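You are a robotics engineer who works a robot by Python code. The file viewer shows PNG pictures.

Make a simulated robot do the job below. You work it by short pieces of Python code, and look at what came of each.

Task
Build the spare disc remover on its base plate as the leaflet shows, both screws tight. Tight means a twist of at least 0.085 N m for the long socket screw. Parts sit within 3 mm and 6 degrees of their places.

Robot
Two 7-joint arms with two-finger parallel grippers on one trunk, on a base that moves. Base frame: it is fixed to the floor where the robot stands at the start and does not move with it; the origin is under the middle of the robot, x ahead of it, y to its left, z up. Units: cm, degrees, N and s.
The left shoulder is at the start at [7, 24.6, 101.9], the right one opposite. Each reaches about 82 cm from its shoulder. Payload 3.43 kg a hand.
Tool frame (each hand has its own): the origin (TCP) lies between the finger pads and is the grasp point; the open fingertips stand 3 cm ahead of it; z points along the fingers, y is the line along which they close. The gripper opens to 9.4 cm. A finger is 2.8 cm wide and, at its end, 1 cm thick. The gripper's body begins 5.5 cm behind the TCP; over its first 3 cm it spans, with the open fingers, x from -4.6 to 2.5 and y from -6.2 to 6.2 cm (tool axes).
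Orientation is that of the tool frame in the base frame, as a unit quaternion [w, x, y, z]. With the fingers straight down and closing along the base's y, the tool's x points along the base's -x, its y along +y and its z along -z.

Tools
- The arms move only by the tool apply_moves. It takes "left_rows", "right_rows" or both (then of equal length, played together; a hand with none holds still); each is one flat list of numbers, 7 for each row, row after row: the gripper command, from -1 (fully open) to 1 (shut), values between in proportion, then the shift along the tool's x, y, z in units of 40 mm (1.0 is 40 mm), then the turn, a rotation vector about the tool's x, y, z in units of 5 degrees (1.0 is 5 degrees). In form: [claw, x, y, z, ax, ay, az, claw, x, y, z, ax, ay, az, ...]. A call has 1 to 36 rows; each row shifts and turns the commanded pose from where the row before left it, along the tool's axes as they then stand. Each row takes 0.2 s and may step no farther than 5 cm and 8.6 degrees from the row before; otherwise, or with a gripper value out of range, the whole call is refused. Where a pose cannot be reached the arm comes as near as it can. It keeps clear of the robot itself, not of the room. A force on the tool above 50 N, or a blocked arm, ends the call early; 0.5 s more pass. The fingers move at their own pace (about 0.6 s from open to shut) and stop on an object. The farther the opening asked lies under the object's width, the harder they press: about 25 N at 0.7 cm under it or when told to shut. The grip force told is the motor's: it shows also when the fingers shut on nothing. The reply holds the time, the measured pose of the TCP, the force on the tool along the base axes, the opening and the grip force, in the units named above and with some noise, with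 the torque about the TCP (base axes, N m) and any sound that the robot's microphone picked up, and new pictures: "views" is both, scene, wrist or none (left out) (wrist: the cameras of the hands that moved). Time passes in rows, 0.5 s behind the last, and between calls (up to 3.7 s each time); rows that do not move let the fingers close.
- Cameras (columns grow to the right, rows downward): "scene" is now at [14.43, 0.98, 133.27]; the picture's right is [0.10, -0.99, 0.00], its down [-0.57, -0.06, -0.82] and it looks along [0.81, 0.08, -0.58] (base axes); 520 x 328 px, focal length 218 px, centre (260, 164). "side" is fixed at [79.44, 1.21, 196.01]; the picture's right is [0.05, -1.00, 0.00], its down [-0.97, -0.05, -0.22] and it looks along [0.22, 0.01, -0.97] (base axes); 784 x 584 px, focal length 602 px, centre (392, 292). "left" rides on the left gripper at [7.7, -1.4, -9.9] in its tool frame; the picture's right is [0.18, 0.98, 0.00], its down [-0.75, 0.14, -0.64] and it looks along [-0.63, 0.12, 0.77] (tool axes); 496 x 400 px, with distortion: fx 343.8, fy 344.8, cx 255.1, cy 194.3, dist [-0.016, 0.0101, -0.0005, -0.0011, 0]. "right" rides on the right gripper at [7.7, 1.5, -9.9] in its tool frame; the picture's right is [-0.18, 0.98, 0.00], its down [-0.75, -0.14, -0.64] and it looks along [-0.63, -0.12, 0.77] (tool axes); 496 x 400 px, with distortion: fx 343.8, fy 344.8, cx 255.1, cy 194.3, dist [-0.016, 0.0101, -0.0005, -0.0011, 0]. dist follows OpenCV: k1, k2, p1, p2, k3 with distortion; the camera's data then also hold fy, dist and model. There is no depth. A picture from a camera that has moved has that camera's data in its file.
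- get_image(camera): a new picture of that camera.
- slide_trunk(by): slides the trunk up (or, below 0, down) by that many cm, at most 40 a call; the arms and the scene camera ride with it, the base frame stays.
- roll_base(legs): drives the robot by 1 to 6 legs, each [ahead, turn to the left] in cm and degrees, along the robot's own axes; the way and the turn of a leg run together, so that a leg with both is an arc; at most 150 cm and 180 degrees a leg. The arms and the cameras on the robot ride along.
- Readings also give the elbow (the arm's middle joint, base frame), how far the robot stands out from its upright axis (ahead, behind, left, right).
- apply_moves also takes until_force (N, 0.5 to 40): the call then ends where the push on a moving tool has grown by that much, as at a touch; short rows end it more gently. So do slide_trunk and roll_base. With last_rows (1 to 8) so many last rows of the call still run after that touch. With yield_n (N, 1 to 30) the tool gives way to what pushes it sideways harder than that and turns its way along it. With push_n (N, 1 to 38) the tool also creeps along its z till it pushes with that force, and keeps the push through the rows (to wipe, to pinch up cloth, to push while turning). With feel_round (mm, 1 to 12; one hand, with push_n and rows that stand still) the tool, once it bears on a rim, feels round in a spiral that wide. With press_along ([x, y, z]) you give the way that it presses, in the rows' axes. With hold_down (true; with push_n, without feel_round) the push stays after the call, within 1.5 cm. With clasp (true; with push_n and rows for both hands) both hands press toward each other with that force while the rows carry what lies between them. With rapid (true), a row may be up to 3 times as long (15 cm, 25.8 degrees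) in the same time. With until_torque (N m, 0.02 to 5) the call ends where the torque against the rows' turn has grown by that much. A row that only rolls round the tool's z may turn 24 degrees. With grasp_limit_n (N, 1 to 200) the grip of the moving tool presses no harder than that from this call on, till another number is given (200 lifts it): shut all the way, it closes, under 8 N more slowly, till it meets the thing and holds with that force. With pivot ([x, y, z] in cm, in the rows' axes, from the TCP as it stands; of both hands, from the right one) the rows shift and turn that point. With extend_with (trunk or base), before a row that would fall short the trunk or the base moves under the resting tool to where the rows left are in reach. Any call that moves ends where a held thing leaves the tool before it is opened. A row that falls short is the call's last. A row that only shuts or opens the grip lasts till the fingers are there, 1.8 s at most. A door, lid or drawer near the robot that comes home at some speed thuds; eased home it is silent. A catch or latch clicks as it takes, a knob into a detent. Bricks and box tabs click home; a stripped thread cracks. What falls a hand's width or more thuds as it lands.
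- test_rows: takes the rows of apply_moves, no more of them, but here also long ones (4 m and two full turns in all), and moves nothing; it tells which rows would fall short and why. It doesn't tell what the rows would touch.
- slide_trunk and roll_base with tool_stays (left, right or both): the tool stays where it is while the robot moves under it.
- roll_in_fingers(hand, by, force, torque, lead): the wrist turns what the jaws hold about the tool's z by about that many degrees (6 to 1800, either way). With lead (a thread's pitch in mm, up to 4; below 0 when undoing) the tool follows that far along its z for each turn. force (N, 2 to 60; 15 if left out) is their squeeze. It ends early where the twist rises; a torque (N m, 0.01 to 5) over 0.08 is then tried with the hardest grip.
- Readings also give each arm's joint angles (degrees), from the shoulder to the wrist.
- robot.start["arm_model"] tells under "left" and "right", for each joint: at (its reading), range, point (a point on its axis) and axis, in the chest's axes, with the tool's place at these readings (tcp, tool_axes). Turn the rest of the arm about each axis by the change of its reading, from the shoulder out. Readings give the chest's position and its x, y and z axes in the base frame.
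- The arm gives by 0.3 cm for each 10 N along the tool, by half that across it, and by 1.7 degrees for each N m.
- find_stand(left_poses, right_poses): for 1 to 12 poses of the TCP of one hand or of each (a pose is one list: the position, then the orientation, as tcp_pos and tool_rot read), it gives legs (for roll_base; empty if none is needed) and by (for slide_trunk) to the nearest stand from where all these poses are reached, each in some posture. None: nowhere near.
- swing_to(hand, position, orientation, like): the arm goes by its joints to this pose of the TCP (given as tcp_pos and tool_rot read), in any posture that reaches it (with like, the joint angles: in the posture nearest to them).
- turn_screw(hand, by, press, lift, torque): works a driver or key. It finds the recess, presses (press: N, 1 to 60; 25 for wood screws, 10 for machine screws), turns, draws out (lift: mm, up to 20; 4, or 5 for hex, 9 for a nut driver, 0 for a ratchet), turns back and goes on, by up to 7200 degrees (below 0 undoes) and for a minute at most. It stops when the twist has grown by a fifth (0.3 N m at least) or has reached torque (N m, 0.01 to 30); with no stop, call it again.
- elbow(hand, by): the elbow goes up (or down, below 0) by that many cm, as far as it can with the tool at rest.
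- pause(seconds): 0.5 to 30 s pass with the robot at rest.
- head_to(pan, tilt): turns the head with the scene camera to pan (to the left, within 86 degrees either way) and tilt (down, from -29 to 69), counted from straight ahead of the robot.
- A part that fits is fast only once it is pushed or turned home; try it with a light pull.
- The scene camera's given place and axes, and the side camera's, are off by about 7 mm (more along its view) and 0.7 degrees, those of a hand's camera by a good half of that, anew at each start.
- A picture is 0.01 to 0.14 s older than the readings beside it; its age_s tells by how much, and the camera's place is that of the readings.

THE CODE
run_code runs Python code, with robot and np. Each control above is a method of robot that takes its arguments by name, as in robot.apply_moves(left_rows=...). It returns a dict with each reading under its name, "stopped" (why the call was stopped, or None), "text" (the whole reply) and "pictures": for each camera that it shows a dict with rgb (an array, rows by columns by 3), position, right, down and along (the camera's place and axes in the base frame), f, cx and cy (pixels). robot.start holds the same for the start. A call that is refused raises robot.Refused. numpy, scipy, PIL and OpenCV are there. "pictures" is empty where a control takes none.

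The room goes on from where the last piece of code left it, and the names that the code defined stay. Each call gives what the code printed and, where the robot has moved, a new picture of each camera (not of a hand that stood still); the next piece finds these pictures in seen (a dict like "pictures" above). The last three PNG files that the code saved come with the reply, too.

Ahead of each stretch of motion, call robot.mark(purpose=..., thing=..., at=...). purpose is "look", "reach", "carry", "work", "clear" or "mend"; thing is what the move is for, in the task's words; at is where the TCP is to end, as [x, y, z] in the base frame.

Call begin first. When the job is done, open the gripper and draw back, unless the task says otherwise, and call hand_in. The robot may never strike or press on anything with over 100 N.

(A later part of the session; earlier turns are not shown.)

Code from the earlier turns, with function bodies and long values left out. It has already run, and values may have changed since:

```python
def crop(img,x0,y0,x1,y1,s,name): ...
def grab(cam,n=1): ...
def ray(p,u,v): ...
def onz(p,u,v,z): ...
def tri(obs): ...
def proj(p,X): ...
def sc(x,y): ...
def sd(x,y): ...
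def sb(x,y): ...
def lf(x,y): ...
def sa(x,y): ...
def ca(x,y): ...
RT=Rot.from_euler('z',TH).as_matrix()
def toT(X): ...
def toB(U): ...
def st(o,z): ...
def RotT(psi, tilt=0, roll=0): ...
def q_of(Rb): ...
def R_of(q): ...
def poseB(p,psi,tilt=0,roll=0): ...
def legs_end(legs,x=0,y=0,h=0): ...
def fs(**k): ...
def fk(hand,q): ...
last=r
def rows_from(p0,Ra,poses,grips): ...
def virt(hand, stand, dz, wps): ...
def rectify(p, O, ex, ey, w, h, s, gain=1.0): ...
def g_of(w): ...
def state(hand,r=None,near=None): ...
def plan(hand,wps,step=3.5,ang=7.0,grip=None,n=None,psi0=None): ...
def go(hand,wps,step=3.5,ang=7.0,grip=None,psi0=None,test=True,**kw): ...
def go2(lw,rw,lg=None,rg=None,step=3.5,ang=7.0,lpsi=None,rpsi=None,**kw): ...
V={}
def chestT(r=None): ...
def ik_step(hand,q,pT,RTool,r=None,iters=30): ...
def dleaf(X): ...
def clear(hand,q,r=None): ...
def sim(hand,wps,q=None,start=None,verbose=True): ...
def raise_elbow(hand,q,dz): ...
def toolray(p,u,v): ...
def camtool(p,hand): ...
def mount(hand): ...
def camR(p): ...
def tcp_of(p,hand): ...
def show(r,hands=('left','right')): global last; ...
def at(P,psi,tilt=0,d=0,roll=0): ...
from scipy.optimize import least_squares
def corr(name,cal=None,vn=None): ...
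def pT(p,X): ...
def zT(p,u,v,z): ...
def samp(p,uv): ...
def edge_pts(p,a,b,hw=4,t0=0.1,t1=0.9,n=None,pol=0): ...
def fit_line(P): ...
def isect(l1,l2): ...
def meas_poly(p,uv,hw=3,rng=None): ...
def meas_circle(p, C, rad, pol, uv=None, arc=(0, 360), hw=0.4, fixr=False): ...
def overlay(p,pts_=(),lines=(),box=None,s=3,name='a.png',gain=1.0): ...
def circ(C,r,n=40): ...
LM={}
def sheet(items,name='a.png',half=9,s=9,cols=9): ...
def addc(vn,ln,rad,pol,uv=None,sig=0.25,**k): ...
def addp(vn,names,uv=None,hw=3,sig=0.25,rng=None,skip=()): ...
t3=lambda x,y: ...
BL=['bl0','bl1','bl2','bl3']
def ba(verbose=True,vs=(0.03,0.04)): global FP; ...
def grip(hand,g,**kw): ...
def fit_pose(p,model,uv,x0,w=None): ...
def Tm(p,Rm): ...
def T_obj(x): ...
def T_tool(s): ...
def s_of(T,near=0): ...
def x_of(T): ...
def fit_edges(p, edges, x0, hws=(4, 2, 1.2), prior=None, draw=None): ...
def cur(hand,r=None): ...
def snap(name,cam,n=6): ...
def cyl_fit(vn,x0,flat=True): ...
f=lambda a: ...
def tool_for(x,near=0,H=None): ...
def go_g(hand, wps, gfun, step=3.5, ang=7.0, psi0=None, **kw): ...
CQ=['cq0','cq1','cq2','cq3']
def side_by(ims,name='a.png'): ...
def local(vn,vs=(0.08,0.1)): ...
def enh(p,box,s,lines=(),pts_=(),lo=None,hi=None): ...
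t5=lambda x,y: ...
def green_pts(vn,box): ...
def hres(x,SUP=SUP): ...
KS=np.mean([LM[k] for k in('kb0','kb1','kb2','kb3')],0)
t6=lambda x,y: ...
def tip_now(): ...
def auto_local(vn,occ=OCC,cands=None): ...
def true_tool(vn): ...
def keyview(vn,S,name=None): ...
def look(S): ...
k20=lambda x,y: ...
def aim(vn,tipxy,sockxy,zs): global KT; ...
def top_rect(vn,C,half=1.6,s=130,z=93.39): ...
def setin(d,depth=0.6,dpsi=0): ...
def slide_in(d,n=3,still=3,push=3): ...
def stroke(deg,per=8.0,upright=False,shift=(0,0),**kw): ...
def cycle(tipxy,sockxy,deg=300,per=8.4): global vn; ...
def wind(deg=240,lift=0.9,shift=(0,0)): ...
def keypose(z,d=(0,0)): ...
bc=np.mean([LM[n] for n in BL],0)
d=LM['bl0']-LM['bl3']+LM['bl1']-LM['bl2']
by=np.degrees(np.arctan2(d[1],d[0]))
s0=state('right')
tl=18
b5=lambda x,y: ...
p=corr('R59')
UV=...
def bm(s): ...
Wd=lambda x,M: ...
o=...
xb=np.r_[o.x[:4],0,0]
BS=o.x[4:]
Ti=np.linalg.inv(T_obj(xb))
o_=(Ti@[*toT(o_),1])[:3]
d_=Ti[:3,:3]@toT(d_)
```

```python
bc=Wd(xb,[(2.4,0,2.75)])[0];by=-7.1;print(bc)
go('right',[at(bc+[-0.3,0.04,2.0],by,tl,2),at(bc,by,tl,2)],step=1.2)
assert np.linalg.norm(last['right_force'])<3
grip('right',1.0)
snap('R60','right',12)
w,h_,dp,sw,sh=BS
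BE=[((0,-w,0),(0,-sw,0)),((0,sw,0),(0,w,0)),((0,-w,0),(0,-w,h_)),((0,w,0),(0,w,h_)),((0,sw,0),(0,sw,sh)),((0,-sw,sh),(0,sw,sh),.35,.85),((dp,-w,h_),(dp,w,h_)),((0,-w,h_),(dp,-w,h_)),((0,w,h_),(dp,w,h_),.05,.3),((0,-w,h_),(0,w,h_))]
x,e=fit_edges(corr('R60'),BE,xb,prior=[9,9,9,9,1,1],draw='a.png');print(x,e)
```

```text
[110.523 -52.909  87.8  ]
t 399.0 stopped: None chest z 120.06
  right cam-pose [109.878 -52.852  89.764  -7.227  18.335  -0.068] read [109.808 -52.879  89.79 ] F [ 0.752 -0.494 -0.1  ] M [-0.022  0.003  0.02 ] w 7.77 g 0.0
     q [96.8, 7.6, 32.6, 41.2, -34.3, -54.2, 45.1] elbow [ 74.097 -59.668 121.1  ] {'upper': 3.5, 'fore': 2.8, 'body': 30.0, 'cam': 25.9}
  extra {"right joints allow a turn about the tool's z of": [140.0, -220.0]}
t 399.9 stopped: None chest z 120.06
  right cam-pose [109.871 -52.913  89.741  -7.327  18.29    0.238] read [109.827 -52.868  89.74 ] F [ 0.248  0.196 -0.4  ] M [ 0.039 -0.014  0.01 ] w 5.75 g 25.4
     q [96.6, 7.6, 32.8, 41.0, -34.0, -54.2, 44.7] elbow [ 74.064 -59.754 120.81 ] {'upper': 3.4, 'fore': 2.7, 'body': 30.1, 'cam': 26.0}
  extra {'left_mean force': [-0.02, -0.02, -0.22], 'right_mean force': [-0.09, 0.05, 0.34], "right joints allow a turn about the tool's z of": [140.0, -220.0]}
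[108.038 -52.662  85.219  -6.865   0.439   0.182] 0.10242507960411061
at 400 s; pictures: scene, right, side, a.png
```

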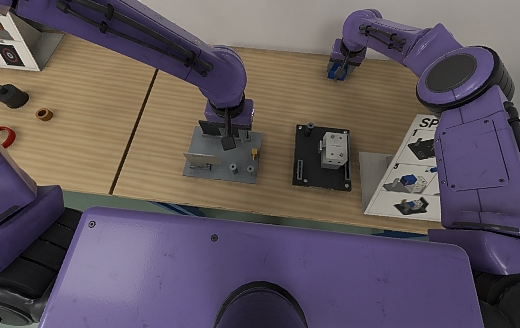

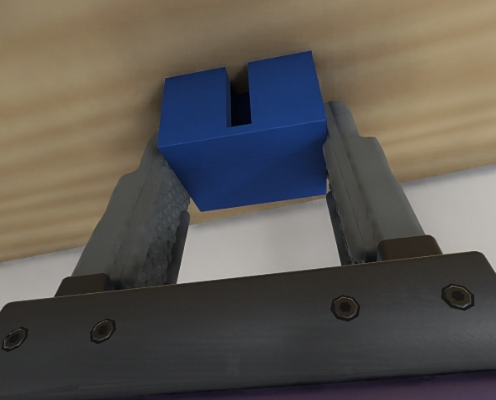

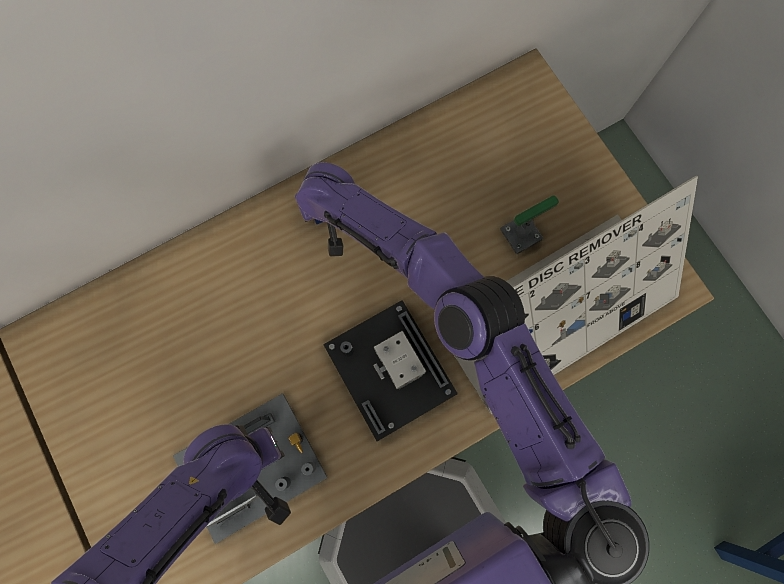

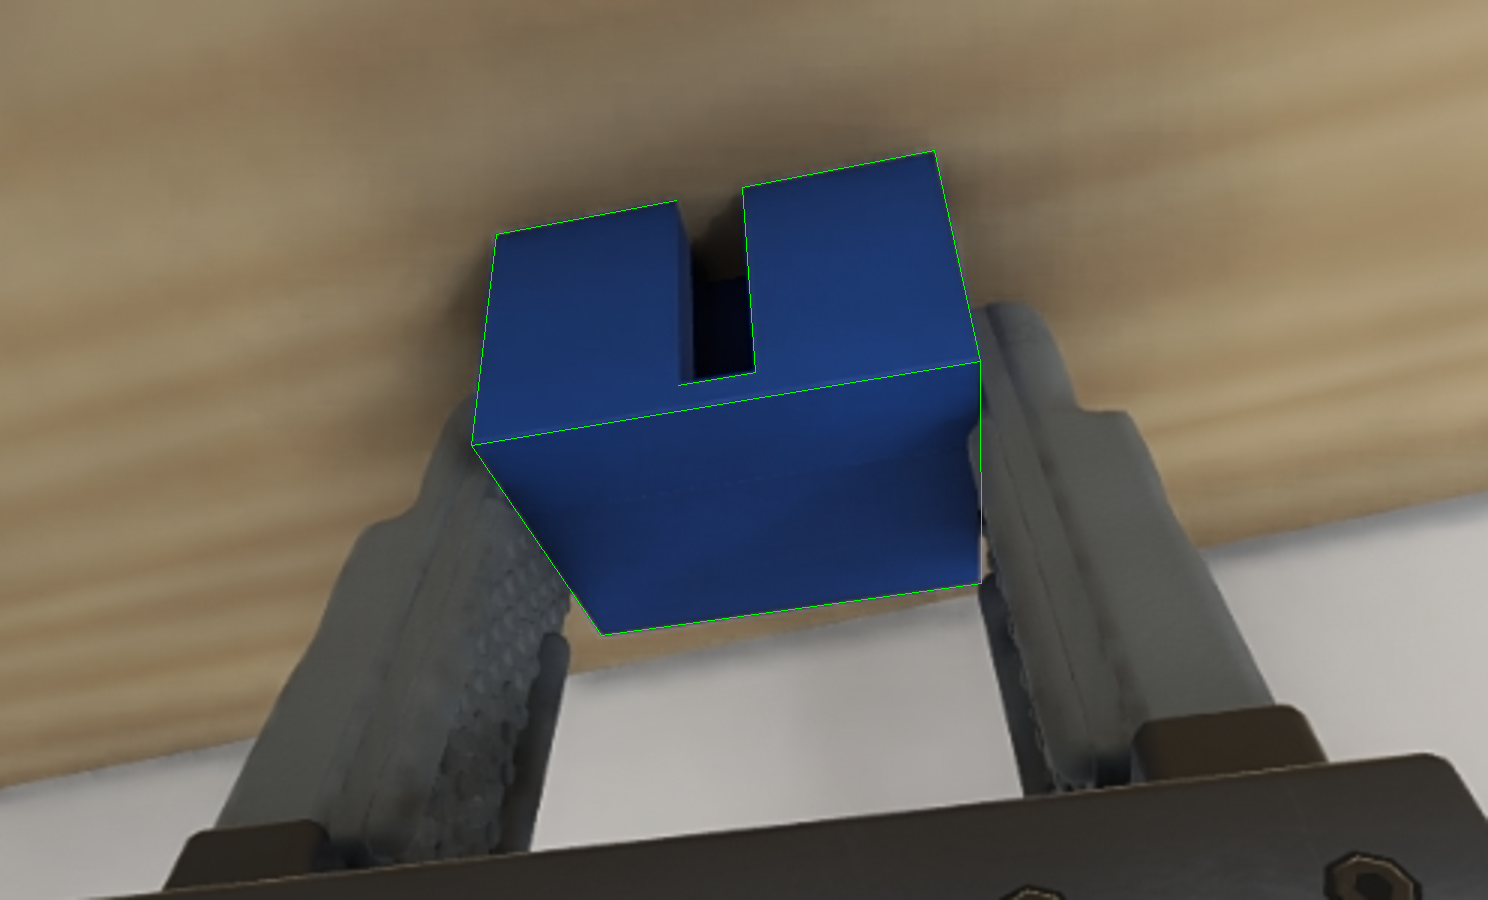

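```python
x,e=fit_edges(corr('R60'),BE,xb,prior=[9,9,9,9,.15,.15]);print(x,e)
HOLD=np.linalg.inv(T_tool(state('right')))@T_obj(x)
s0=state('right');BT=np.array([77.07,-47.065,89.8])
robot.mark(purpose="carry",thing="blue pusher",at=list(toB(tool_for([*BT,90,0,0],90)[:3])))
go('right',[s0+[-0.8,0.1,3,0,0,0],(102,-49.5,97.5,30,18),tool_for([88,-46.7,94.2,90,0,0],90)],step=2.8)
fin=[tool_for([77.07,-47.0,93.9,90,0,0],90),tool_for([*BT,90,0,0],90)]
sim('right',fin)
for dz in (6,9):
    q=raise_elbow('right',last['right_joint angles'],dz);print(dz);sim('right',fin,q=q)
```

```text
[108.043 -52.665  85.216  -6.967   0.378   0.071] 0.10448909970735484
t 404.0 stopped: None chest z 120.07
  right cam-pose [ 88.023 -44.943  98.706  89.797  18.347   0.119] read [ 88.009 -44.973  98.66 ] F [ 0.107  0.528 -0.9  ] M [ 0.008 -0.005  0.   ] w 5.75 g 24.8
     q [116.0, 40.5, 52.8, 102.9, -43.5, -62.4, -26.3] elbow [ 66.977 -74.242 128.9  ] {'upper': 13.3, 'fore': 5.9, 'body': 10.9, 'cam': 9.4}
  extra {"right joints allow a turn about the tool's z of": [270.0, -160.0]}
[ 77.089 -45.184  98.437  89.663  18.668   0.166] q [126.  50.  45. 128. -56. -56. -13.] elbow [ 62.8 -78.3 130.2] {'upper': 16.9, 'fore': 3.1, 'body': 8.6, 'cam': 1.0} min 1.0 err 0.0000
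[ 77.089 -45.249  94.337  89.663  18.668   0.166] q [120.  48.  43. 126. -64. -50. -13.] elbow [ 64.3 -77.6 128.8] {'upper': 14.8, 'fore': 0.1, 'body': 8.5, 'cam': 2.6} min 0.1 err 0.0000
6
[ 77.089 -45.184  98.437  89.663  18.668   0.166] q [144.  31.  26. 128. -35. -35. -35.] elbow [ 62.4 -71.4 138.9] {'upper': 22.6, 'fore': 4.4, 'body': 8.6, 'cam': 1.0} min 1.0 err 0.0000
[ 77.089 -45.249  94.337  89.663  18.668   0.166] q [137.  28.  24. 126. -41. -28. -36.] elbow [ 64.8 -70.  137.4] {'upper': 20.8, 'fore': 2.0, 'body': 8.5, 'cam': 2.6} min 1.5 err 0.0000
9
[ 77.089 -45.184  98.437  89.663  18.668   0.166] q [148.  21.  20. 128. -14. -29. -56.] elbow [ 61.8 -66.8 142. ] {'upper': 23.9, 'fore': 4.6, 'body': 8.6, 'cam': 1.0} min 1.0 err 0.0000
[ 77.089 -45.249  94.337  89.663  18.668   0.166] q [141.  19.  19. 126. -18. -22. -58.] elbow [ 64.6 -65.8 140. ] {'upper': 22.1, 'fore': 2.7, 'body': 8.5, 'cam': 2.6} min 1.5 err 0.0000
at 404 s; pictures: scene, right, side
```

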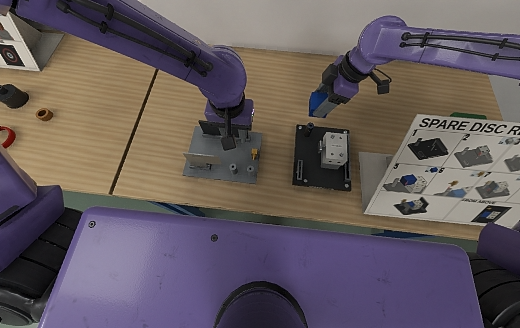

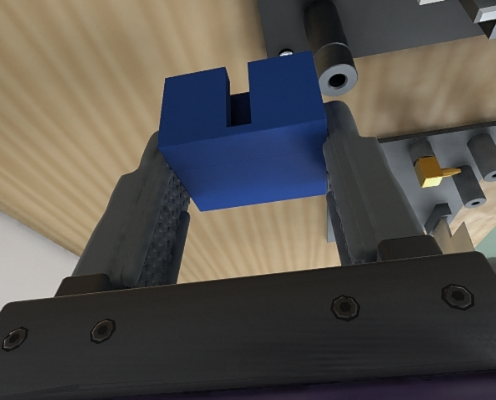

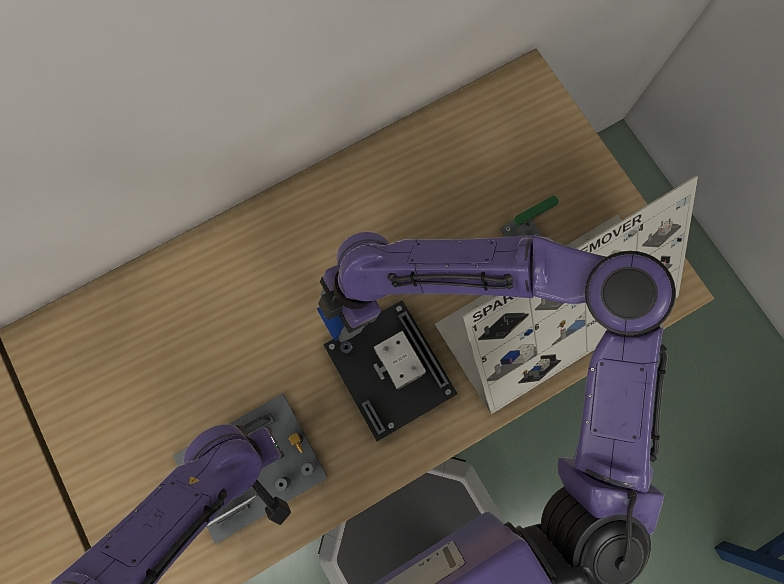

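```python
r=robot.elbow(hand='right',by=7);show(r,('right',))
snap('S8','side',6);snap('C9','scene',6)
def cambox(state_,hand):
    m,Rc=mount(hand);T=T_tool(state_);c=np.array([[a,b,d] for a in(-1.3,1.3) for b in(-1.3,1.3) for d in(0,-2.6)]);return (m+c@Rc.T)@T[:3,:3].T+T[:3,3]
a=overlay(V['S7'],pts_=pT(corr('S7'),cambox(V['R59']['state'],'right')),box=(305,215,365,275),s=12,name=None,gain=1.4)
b=overlay(V['C9'],pts_=pT(corr('C9'),cambox(state('right'),'right')),box=(355,55,415,115),s=12,name=None,gain=1.4)
side_by([a,b]);print(dleaf(cambox(fin[0],'right')),cambox(fin[0],'right'))
```

```text
t 405.1 stopped: None chest z 120.06
  right cam-pose [ 88.088 -44.868  98.717  89.753  18.57    0.176] read [ 88.108 -44.895  98.76 ] F [ 0.055  0.084 -1.   ] M [-0.039  0.014 -0.01 ] w 5.75 g 25.3
     q [129.8, 28.2, 33.6, 102.8, -24.6, -49.1, -43.5] elbow [ 66.715 -69.631 134.87 ] {'upper': 18.5, 'fore': 7.8, 'body': 10.9, 'cam': 9.5}
[5.064 3.28  5.39  3.145 3.837 1.477 4.791 2.477] [[ 76.693 -56.572 104.159]
 [ 76.378 -58.763 105.523]
 [ 77.073 -55.252 106.366]
 [ 76.758 -57.443 107.73 ]
 [ 74.14  -56.106 104.319]
 [ 73.825 -58.296 105.683]
 [ 74.52  -54.785 106.527]
 [ 74.205 -56.976 107.891]]
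at 405 s; pictures: scene, side, a.png
```

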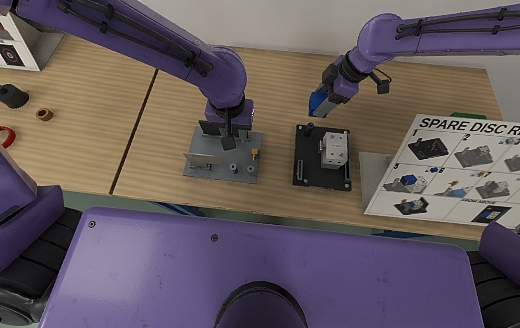

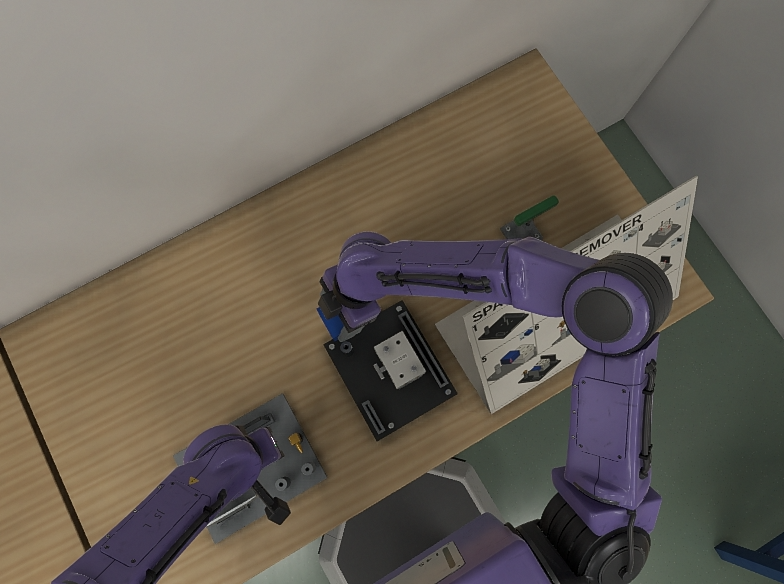

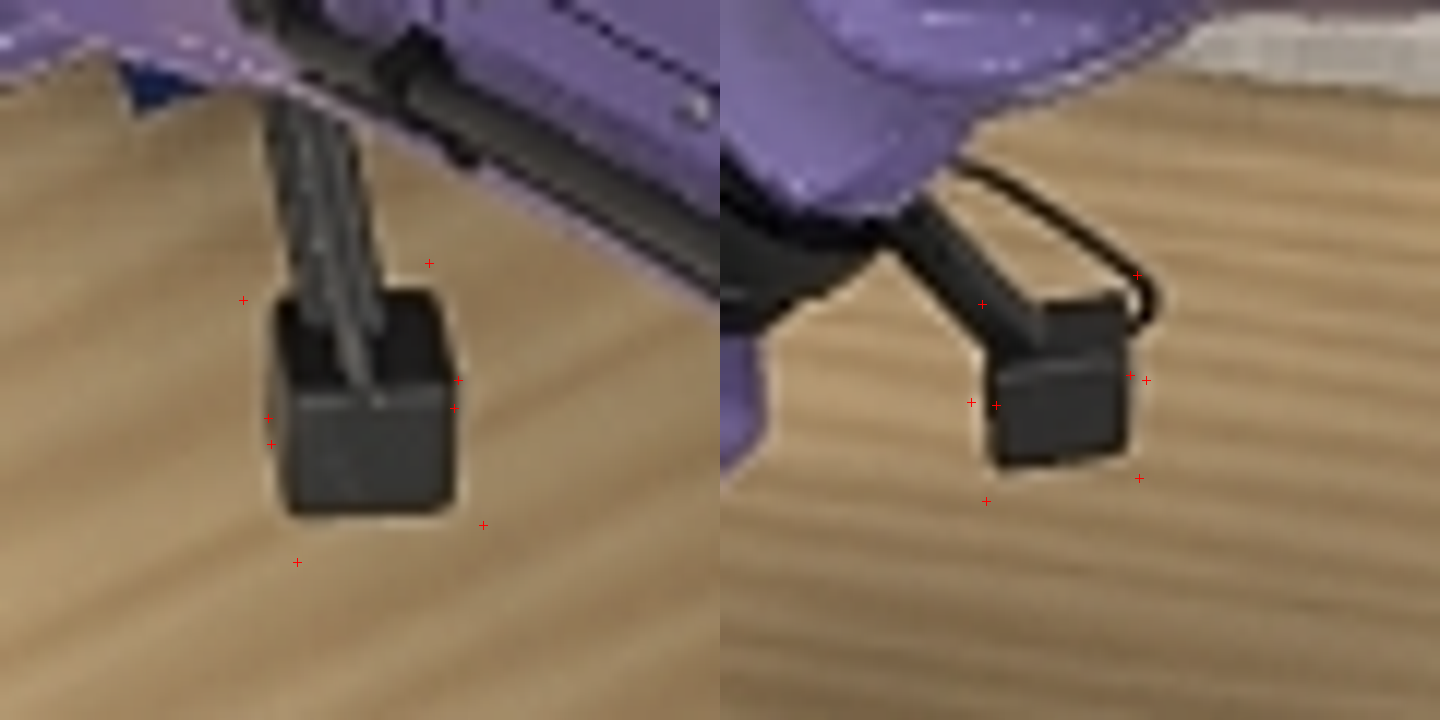

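```python
go('right',[tool_for([80,-46.8,94.0,90,0,0],90),tool_for([77.07,-46.95,93.75,90,0,0],90)],step=1.6,until_force=6)
snap('R61','right',12);vn='R61'
x,e=fit_edges(corr(vn),BE,x_of(T_tool(state('right'))@HOLD),prior=[9,9,9,9,.15,.15]);print(x,e)
p=corr(vn);NK=[(76.67,-47.25,92.95),(76.67,-46.24,92.95),(77.47,-46.24,92.95),(77.47,-47.25,92.95)]
overlay(p,lines=[pT(p,[LM['cq1'],LM['cq2']]),pT(p,NK),pT(p,circ(LM['k1'],.35)),pT(p,circ([*LM['k2'][:2],94.0],.47))],box=(110,0,400,160),s=5,gain=1.3)
```

```text
t 410.1 stopped: None chest z 120.06
  right cam-pose [ 77.084 -45.218  98.266  89.648  18.595   0.176] read [ 77.055 -45.22   98.19 ] F [-0.026 -0.222 -1.2  ] M [-0.011  0.019  0.02 ] w 5.75 g 24.8
     q [144.1, 30.1, 24.8, 128.0, -33.6, -34.3, -37.4] elbow [ 62.087 -71.03  139.19 ] {'upper': 22.8, 'fore': 4.3, 'body': 8.5, 'cam': 1.0}
  extra {"right joints allow a turn about the tool's z of": [280.0, -170.0]}
[ 77.064 -47.049  93.729  90.107  -0.043   0.01 ] 0.19506811582613215
at 410 s; pictures: scene, right, side, a.png
```

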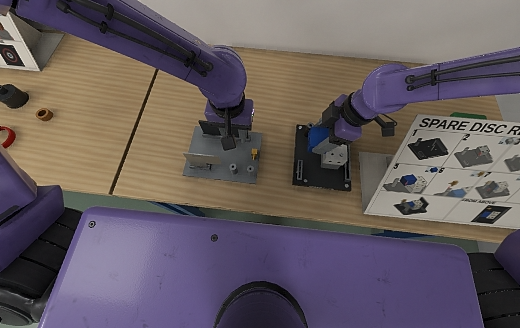

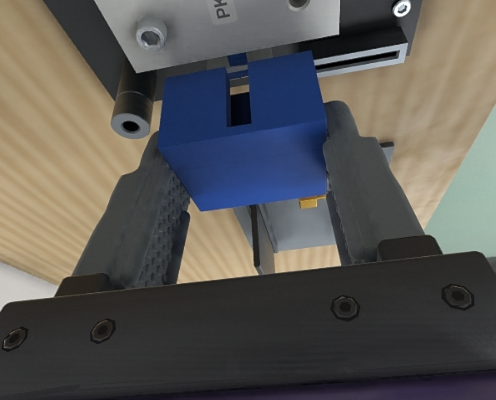

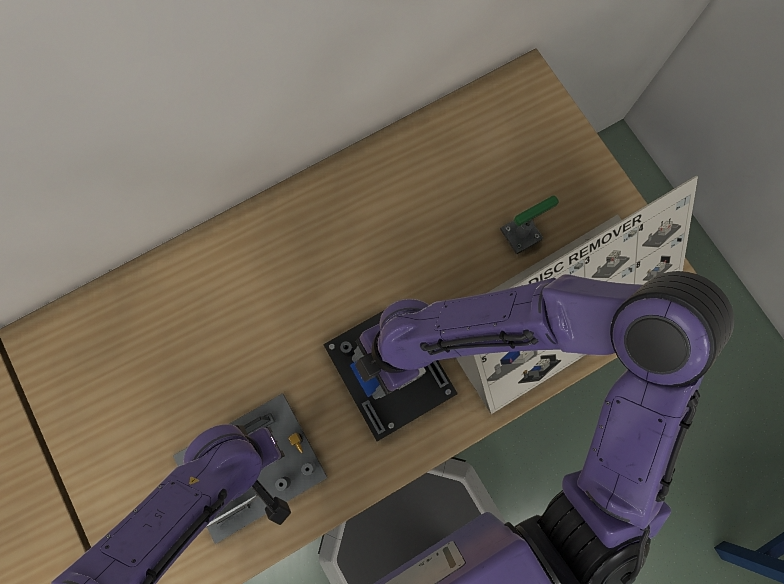

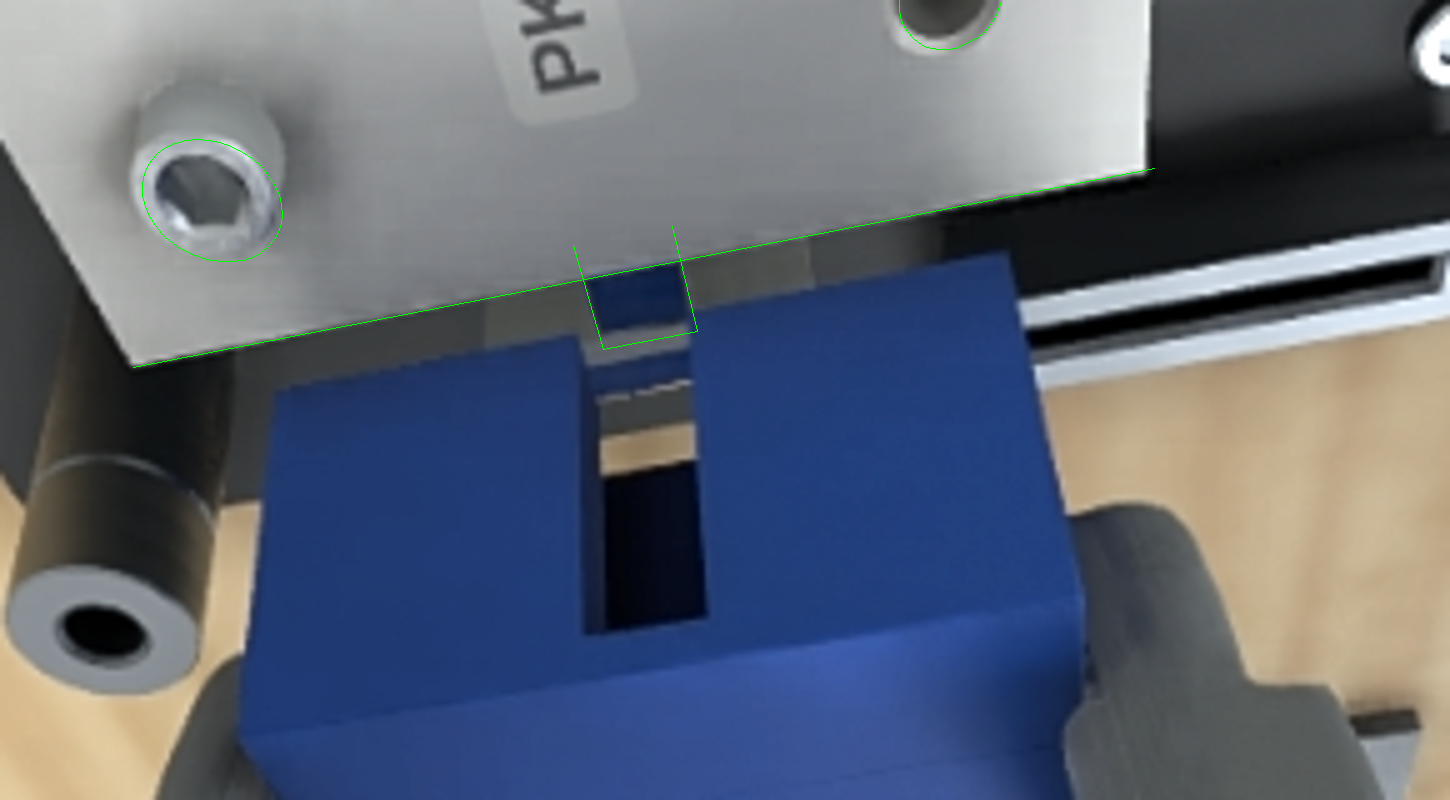

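```python
H2=np.linalg.inv(T_tool(state('right')))@T_obj(x)
r=go('right',[tool_for([77.07,-47.05,93.1,90,0,0],90,H2),tool_for([77.07,-47.06,89.3,90,0,0],90,H2)],step=0.3,until_force=7)
snap('R62','right',12);vn='R62'
x,e=fit_edges(corr(vn),BE[4:],x_of(T_tool(state('right'))@H2),prior=[.1,.1,.1,.3,.15,.15]);print(x,e)
p=corr(vn);overlay(p,lines=[pT(p,[LM['cq1'],LM['cq2']])],box=(110,0,400,230),s=4.5,gain=1.3)
```

```text
t 413.8 stopped: stopped in row 16 (right hand): the force on the tool changed by as much as was asked; the commanded pose now lies on the row's line, as far along as the tool got chest z 120.06
  right cam-pose [ 77.183 -45.276  94.486  89.77   18.587   0.185] read [ 77.114 -45.294  94.42 ] F [1.327 0.564 0.7  ] M [-0.025 -0.02   0.   ] w 5.75 g 25.2
     q [138.1, 26.9, 23.2, 126.4, -38.0, -27.3, -38.9] elbow [ 64.508 -69.294 138.03 ] {'upper': 21.1, 'fore': 2.2, 'body': 8.5, 'cam': 2.5}
  extra {"right joints allow a turn about the tool's z of": [280.0, -160.0], 'stopped in row 16 (right hand)': "the force on the tool changed by as much as was asked; the commanded pose now lies on the row's line, as far along as the tool got"}
[ 76.971 -47.628  90.233  90.028  -0.268   0.03 ] 0.10146284462357073
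at 414 s; pictures: scene, right, side, a.png
```

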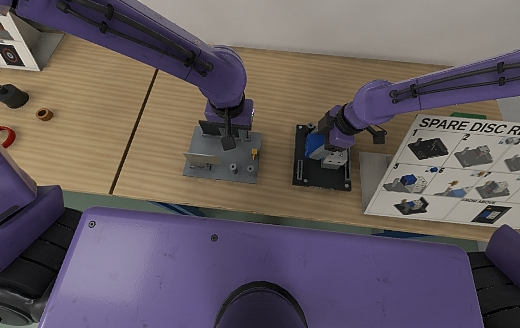

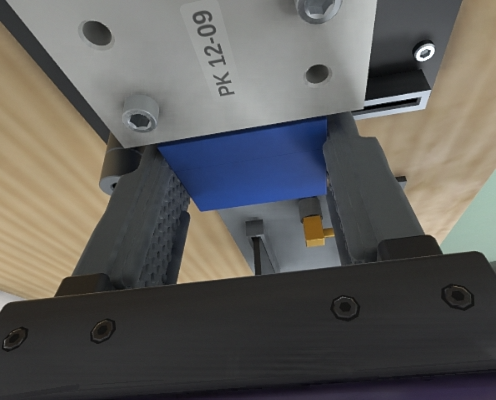

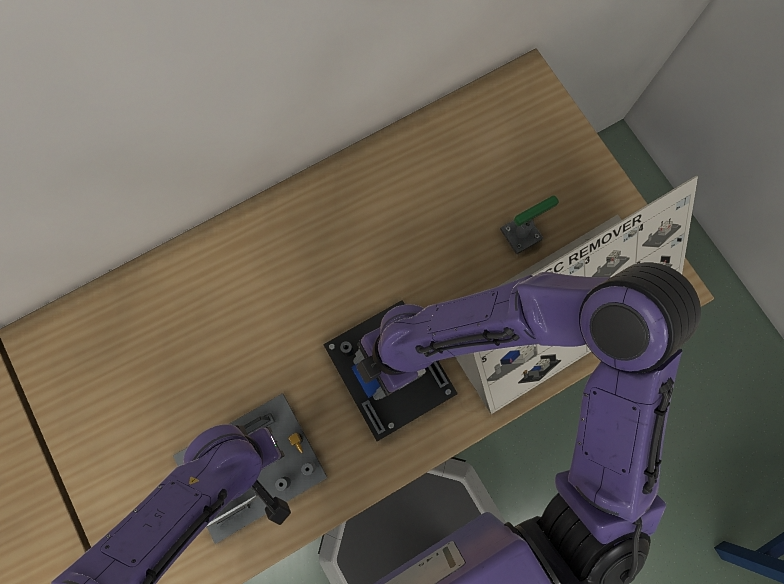

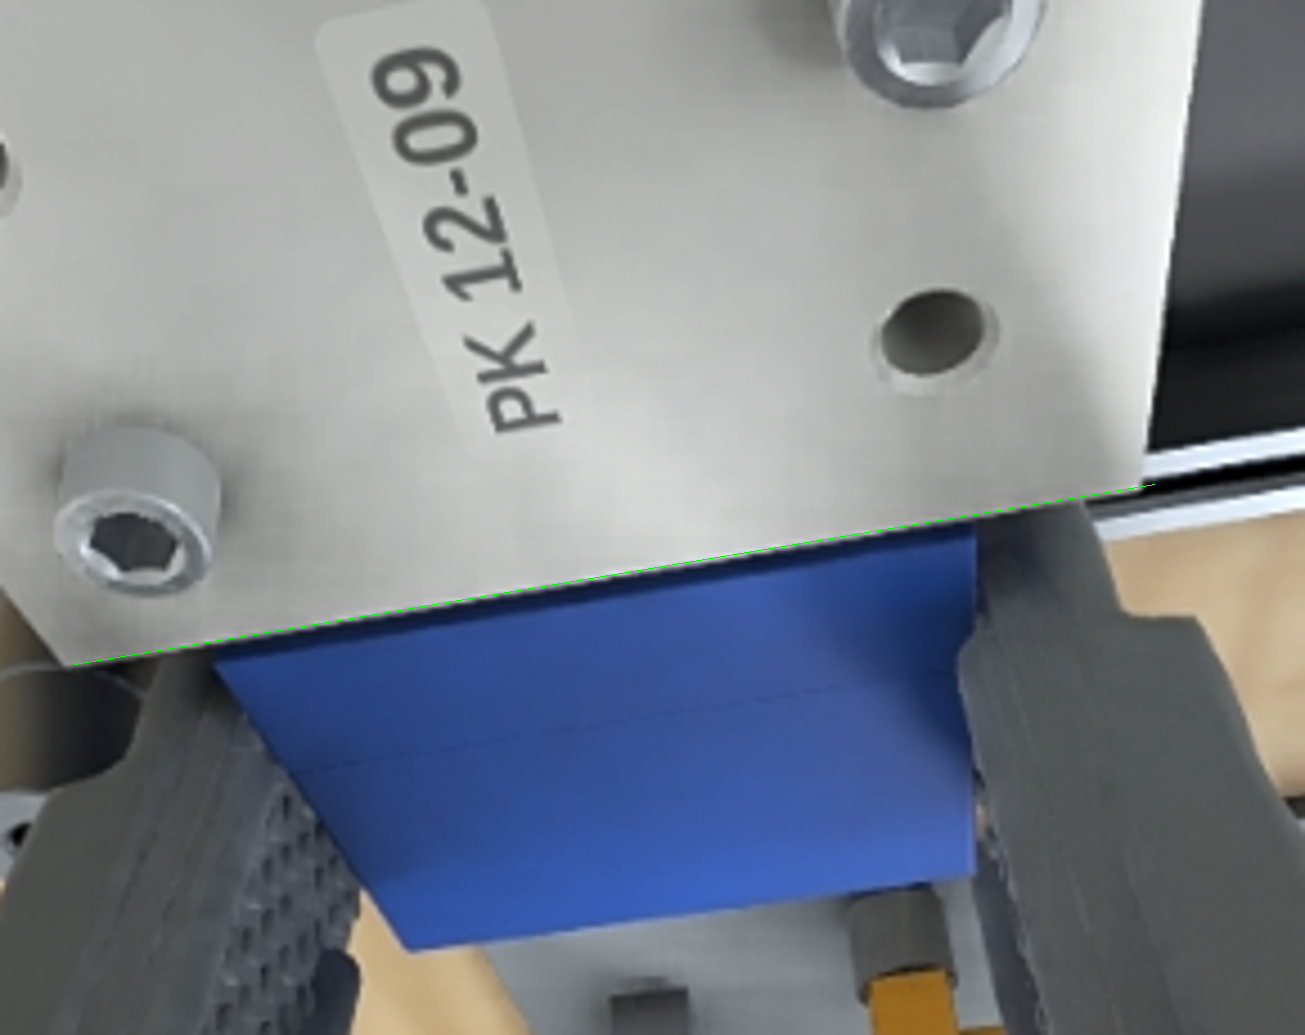

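```python
print(state('right'), state('left'))
```

```text
[ 77.183 -45.276  94.486  89.77   18.587   0.185] [ 74.503 -22.914  99.828  -0.026   0.217  -0.323]
at 414 s; pictures: none, as the robot has not moved
```

```python
snap('R63','right'); snap('S9','side'); snap('C10','scene')
overlay(V['R63'],s=2,name='a.png')
overlay(V['S9'],s=1.5,name='b.png')
overlay(V['C10'],s=2.5,name='c.png')
```

```text
at 414 s; pictures: a.png, b.png, c.png
```

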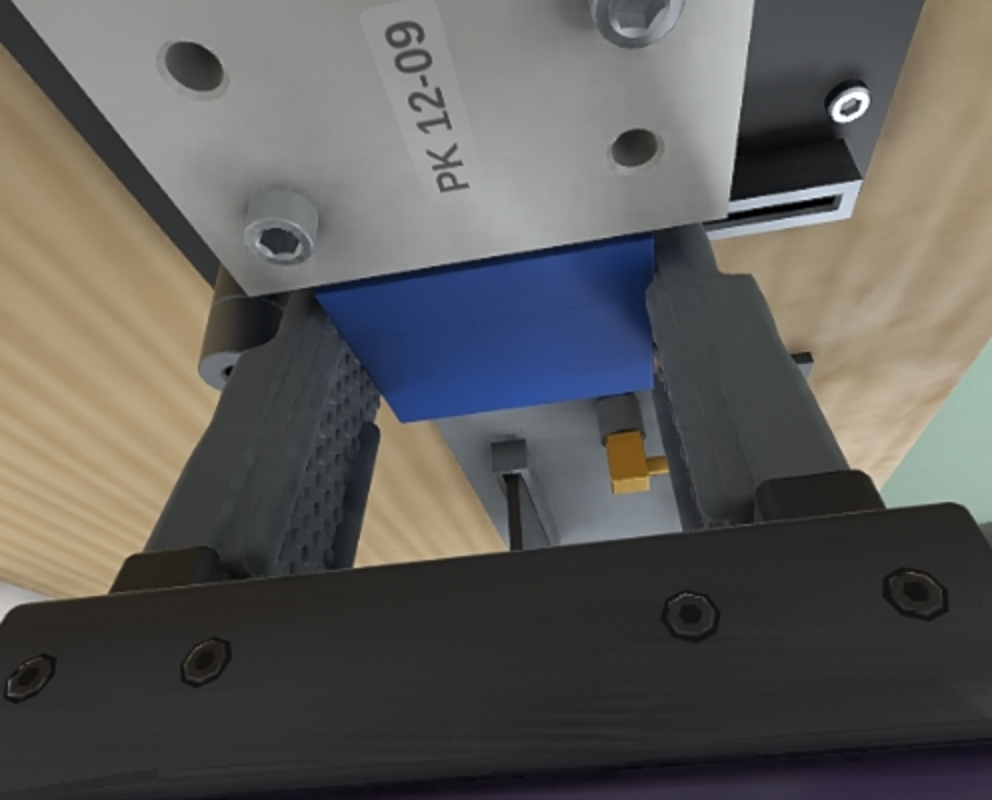

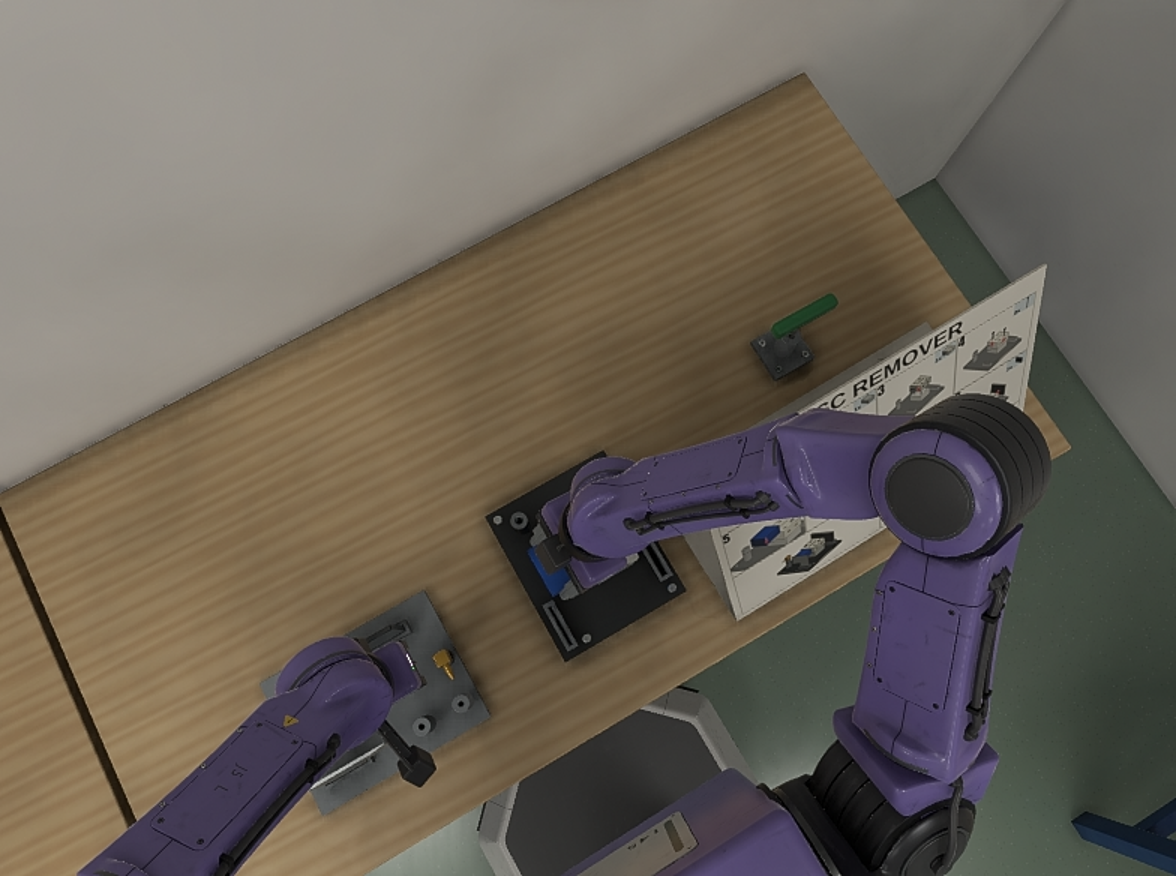

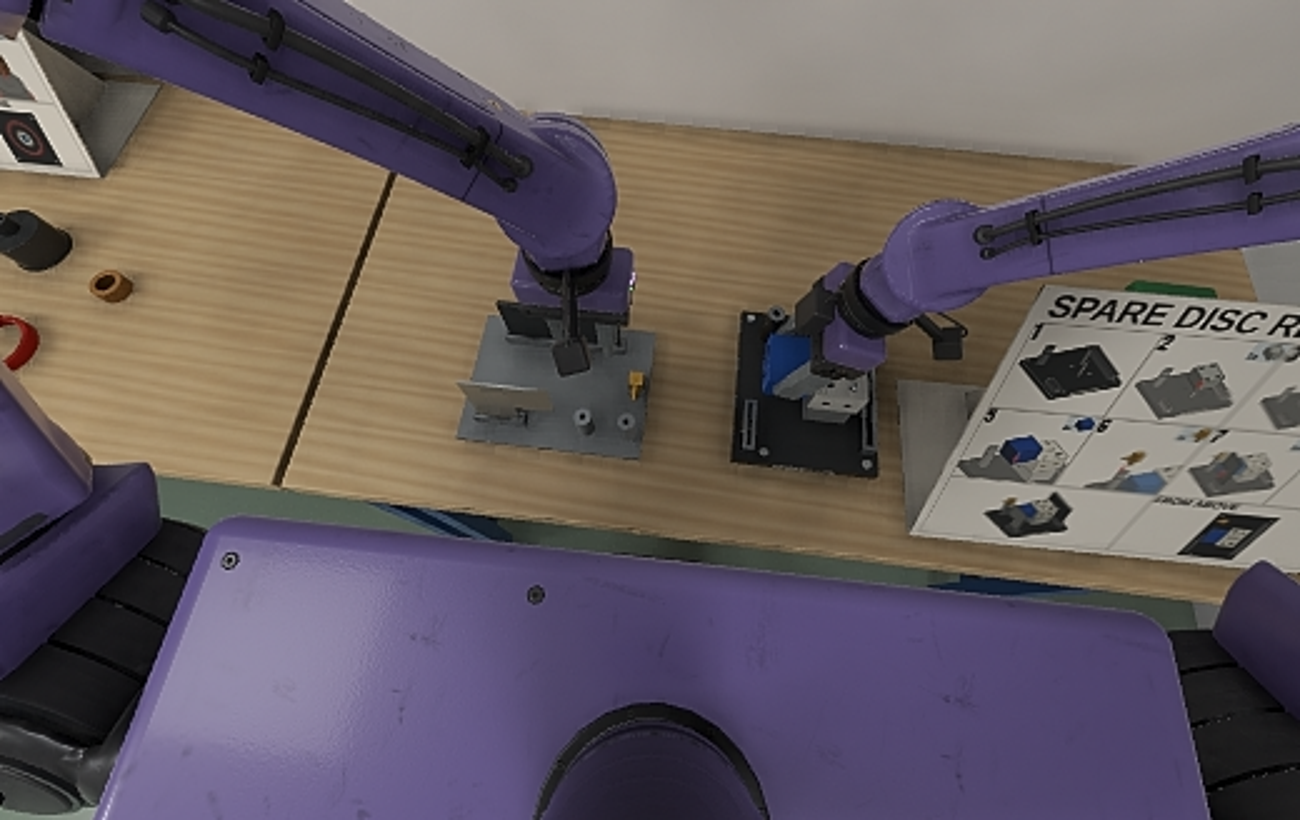

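```python
print(last['text'])
s=state('right')
robot.mark(purpose='work',thing='blue pusher',at=list(toB([s[0],s[1],94.1])))
r=go('right',[(s[0],s[1],94.05,s[3],s[4],s[5])],step=0.11,until_force=14)
print(r['text'])
```

```text
time_s: 413.8
left_tcp_pos: [74.88, 21.71, 99.81]
left_tool_rot: [0.002, -0.287, 0.958, -0.003]
left_force: [-0.3, 0.6, 0.2]
left_torque: [0.0, -0.03, 0.05]
left_gripper_width: 3.17
left_grip_force: 0.1
left_joint angles: [147.9, 12.8, 34.5, 127.1, -32.7, -46.4, 73.9]
left_elbow: [53.48, 30.92, 142.93]
right_tcp_pos: [89.32, 4.48, 94.42]
right_tool_rot: [-0.075, 0.868, -0.47, -0.143]
right_force: [0.8, 1.2, 0.7]
right_torque: [-0.01, -0.03, 0.0]
right_gripper_width: 5.75
right_grip_force: 25.2
right_joint angles: [138.1, 26.9, 23.2, 126.4, -38.0, -27.3, -38.9]
right_elbow: [91.96, -22.5, 138.03]
right joints allow a turn about the tool's z of: [280.0, -160.0]
trunk travel left (down, up): [-78.1, 5.9]
robot x, y, heading: [49.28, -6.7, 34.1]
stands out: [45.3, 27.2, 36.5, 44.0]
chest position: [49.67, -6.95, 120.06]
chest axes: [[0.8293, 0.5588, 0.0002], [-0.5588, 0.8293, 0.0], [-0.0001, -0.0001, 1.0]]
head pan, tilt: [6.0, 68.7]
stopped in row 16 (right hand): the force on the tool changed by as much as was asked; the commanded pose now lies on the row's line, as far along as the tool got
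t 415.1 stopped: None chest z 119.95
  right cam-pose [ 77.154 -45.215  94.518  89.807  18.415   0.052] read [ 77.106 -45.289  94.41 ] F [ 1.822 -2.872 11.2  ] M [-0.178  0.057  0.   ] w 5.75 g 25.1
     q [138.1, 26.6, 23.2, 126.3, -38.0, -27.2, -38.7] elbow [ 64.489 -69.413 138.09 ] {'upper': 21.1, 'fore': 2.3, 'body': 8.6, 'cam': 2.6}
  extra {"right joints allow a turn about the tool's z of": [290.0, -160.0]}
time_s: 415.1
left_tcp_pos: [74.87, 21.67, 99.82]
left_tool_rot: [0.002, -0.287, 0.958, -0.003]
left_force: [-0.1, 0.5, 0.4]
left_torque: [0.01, -0.02, 0.01]
left_gripper_width: 3.17
left_grip_force: 0.1
left_joint angles: [147.9, 12.8, 34.4, 127.1, -32.7, -46.4, 73.9]
left_elbow: [53.53, 31.13, 142.95]
right_tcp_pos: [89.31, 4.48, 94.41]
right_tool_rot: [-0.076, 0.868, -0.47, -0.141]
right_force: [3.1, -1.4, 11.2]
right_torque: [-0.18, -0.05, 0.0]
right_gripper_width: 5.75
right_grip_force: 25.1
right_joint angles: [138.1, 26.6, 23.2, 126.3, -38.0, -27.2, -38.7]
right_elbow: [92.01, -22.61, 138.09]
right joints allow a turn about the tool's z of: [290.0, -160.0]
trunk travel left (down, up): [-78.1, 5.9]
robot x, y, heading: [49.29, -6.7, 34.1]
stands out: [45.2, 27.2, 36.4, 43.8]
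chest position: [49.56, -6.99, 119.95]
chest axes: [[0.8294, 0.5586, 0.0006], [-0.5586, 0.8294, 0.0002], [-0.0004, -0.0005, 1.0]]
head pan, tilt: [6.0, 68.7]
at 415 s; pictures: scene, side
```

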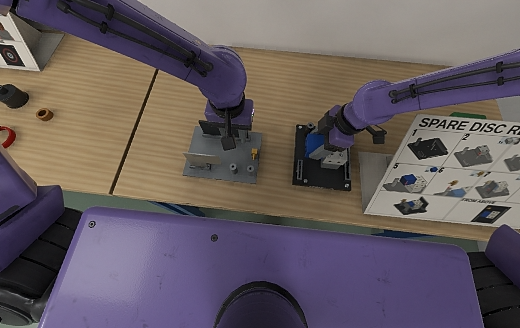

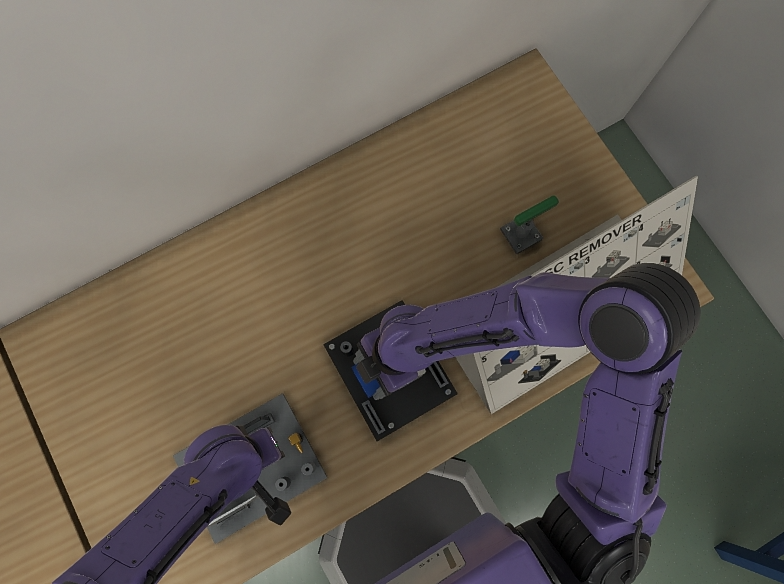

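```python
snap('R64','right')
s=state('right')
wps=[(77.2,-45.3,98.0,89.8,18.5),(87,-45.0,98.7,89.8,15),(93,-50,101,80,8),(95,-66,104,60,0)]
sim('right',wps)
for w in wps: 
    cb=cambox(list(w)+[0]*(6-len(w)),'right'); print(w, dleaf(cb).min().round(2))
print(LM.keys()); print({k:np.round(v,2) for k,v in LM.items()})
```

```text
(77.2, -45.3, 98.0, 89.8, 18.5) q [144.  30.  25. 127. -34. -34. -38.] elbow [ 62.4 -70.7 139.1] {'upper': 22.7, 'fore': 4.1, 'body': 8.5, 'cam': 1.2} min 1.2 err 0.0000
(87, -45.0, 98.7, 89.8, 15) q [133.  25.  32. 105. -25. -49. -41.] elbow [ 66.5 -68.3 136.3] {'upper': 19.5, 'fore': 8.1, 'body': 10.8, 'cam': 8.4} min 2.5 err 0.0000
(93, -50, 101, 80, 8) q [132.  22.  28.  91. -19. -60. -35.] elbow [ 67.  -66.8 136.4] {'upper': 19.3, 'fore': 11.7, 'body': 11.7, 'cam': 11.1} min 8.6 err 0.0000
(95, -66, 104, 60, 0) q [137.  28.  15.  82. -16. -72. -28.] elbow [ 64.7 -70.4 136.9] {'upper': 20.6, 'fore': 14.0, 'body': 11.8, 'cam': 11.0} min 10.4 err 0.0000
(77.2, -45.3, 98.0, 89.8, 18.5) 1.61
(87, -45.0, 98.7, 89.8, 15) 8.92
(93, -50, 101, 80, 8) 11.54
(95, -66, 104, 60, 0) 11.27
dict_keys(['sp0', 'sp1', 'sp2', 'sp3', 'pinN', 'pinF', 'post', 'bBL', 'bBR', 'hN', 'hF', 'bl0', 'bl1', 'bl2', 'bl3', 'cy0', 'cy1', 'cy2', 'cy3', 'sh0', 'sh1', 'sh2', 'sh3', 'ch0', 'ch1', 'ch2', 'ch3', 'kb0', 'kb1', 'kb2', 'kb3', 'rFL', 'rBL', 'rBR', 'rFR', 'scr1', 'scr2', 'pBL', 'pBR', 'pFR', 'pFL', 'sp2b', 'sp3b', 'sq0', 'sq1', 'sq2', 'sq3', 'bFR', 'bFL', 'nz0', 'nz1', 'nz2', 'nz3', 'cq0', 'cq1', 'cq2', 'cq3', 'k0', 'k1', 'k2', 'k3', 'hdN', 'hdF'])
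{'sp0': array([104.27, -68.4 ,  88.49]), 'sp1': array([ 99.93, -70.51,  88.49]), 'sp2': array([ 96.43, -63.29,  88.49]), 'sp3': array([100.77, -61.18,  88.49]), 'pinN': array([ 74.44, -48.86,  91.24]), 'pinF': array([ 79.64, -51.25,  91.24]), 'post': array([ 83.66, -43.06,  92.  ]), 'bBL': array([ 85.87, -40.84,  86.76]), 'bBR': array([ 85.87, -55.07,  86.76]), 'hN': array([ 74.45, -51.23,  86.41]), 'hF': array([ 79.62, -48.85,  86.41]), 'bl0': array([113.28, -50.29,  88.63]), 'bl1': array([112.6 , -56.03,  88.63]), 'bl2': array([107.79, -55.42,  88.63]), 'bl3': array([108.5 , -49.66,  88.63]), 'cy0': array([94.92, -8.63, 88.51]), 'cy1': array([ 93.16, -14.03,  88.51]), 'cy2': array([ 85.42, -11.5 ,  88.51]), 'cy3': array([87.21, -6.1 , 88.51]), 'sh0': array([102.56, -67.62,  88.49]), 'sh1': array([100.38, -68.65,  88.49]), 'sh2': array([ 98.13, -64.  ,  88.49]), 'sh3': array([100.28, -62.95,  88.49]), 'ch0': array([93.04, -9.73, 88.51]), 'ch1': array([ 92.28, -12.05,  88.51]), 'ch2': array([ 87.31, -10.42,  88.51]), 'ch3': array([88.07, -8.12, 88.52]), 'kb0': array([ 89.02, -81.04,  86.42]), 'kb1': array([ 85.03, -85.04,  86.42]), 'kb2': array([ 85.  , -81.04,  86.42]), 'kb3': array([ 88.99, -85.03,  86.42]), 'rFL': array([66.14, -7.06, 85.49]), 'rBL': array([82.98, -7.1 , 85.49]), 'rBR': array([ 83.14, -29.02,  85.49]), 'rFR': array([ 66.1 , -29.17,  85.48]), 'scr1': array([ 69.08, -22.26,  94.15]), 'scr2': array([ 69.08, -27.22,  94.15]), 'pBL': array([ 87.04, -39.67,  86.41]), 'pBR': array([ 87.05, -56.48,  86.41]), 'pFR': array([ 67.07, -56.44,  86.41]), 'pFL': array([ 67.11, -39.68,  86.41]), 'sp2b': array([ 96.43, -63.29,  85.08]), 'sp3b': array([100.77, -61.18,  85.08]), 'sq0': array([ 73.02, -47.62,  89.95]), 'sq1': array([ 81.02, -47.58,  89.95]), 'sq2': array([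 81.05, -52.47,  89.95]), 'sq3': array([ 72.98, -52.47,  89.95]), 'bFR': array([ 68.23, -55.05,  86.76]), 'bFL': array([ 68.25, -43.22,  86.76]), 'nz0': array([ 73.81, -26.87,  89.53]), 'nz1': array([ 75.38, -26.87,  89.53]), 'nz2': array([ 75.39, -28.45,  89.53]), 'nz3': array([ 73.81, -28.42,  89.53]), 'cq0': array([ 72.99, -52.88,  93.39]), 'cq1': array([ 73.01, -47.25,  93.39]), 'cq2': array([ 81.11, -47.25,  93.39]), 'cq3': array([ 81.08, -52.91,  93.39]), 'k0': array([ 74.43, -51.24,  93.39]), 'k1': array([ 74.42, -48.84,  93.39]), 'k2': array([ 79.64, -48.85,  93.38]), 'k3': array([ 79.62, -51.25,  93.39]), 'hdN': array([ 74.42, -51.3 ,  94.4 ]), 'hdF': array([ 79.65, -48.87,  94.4 ])}
at 415 s; pictures: none, as the robot has not moved
```

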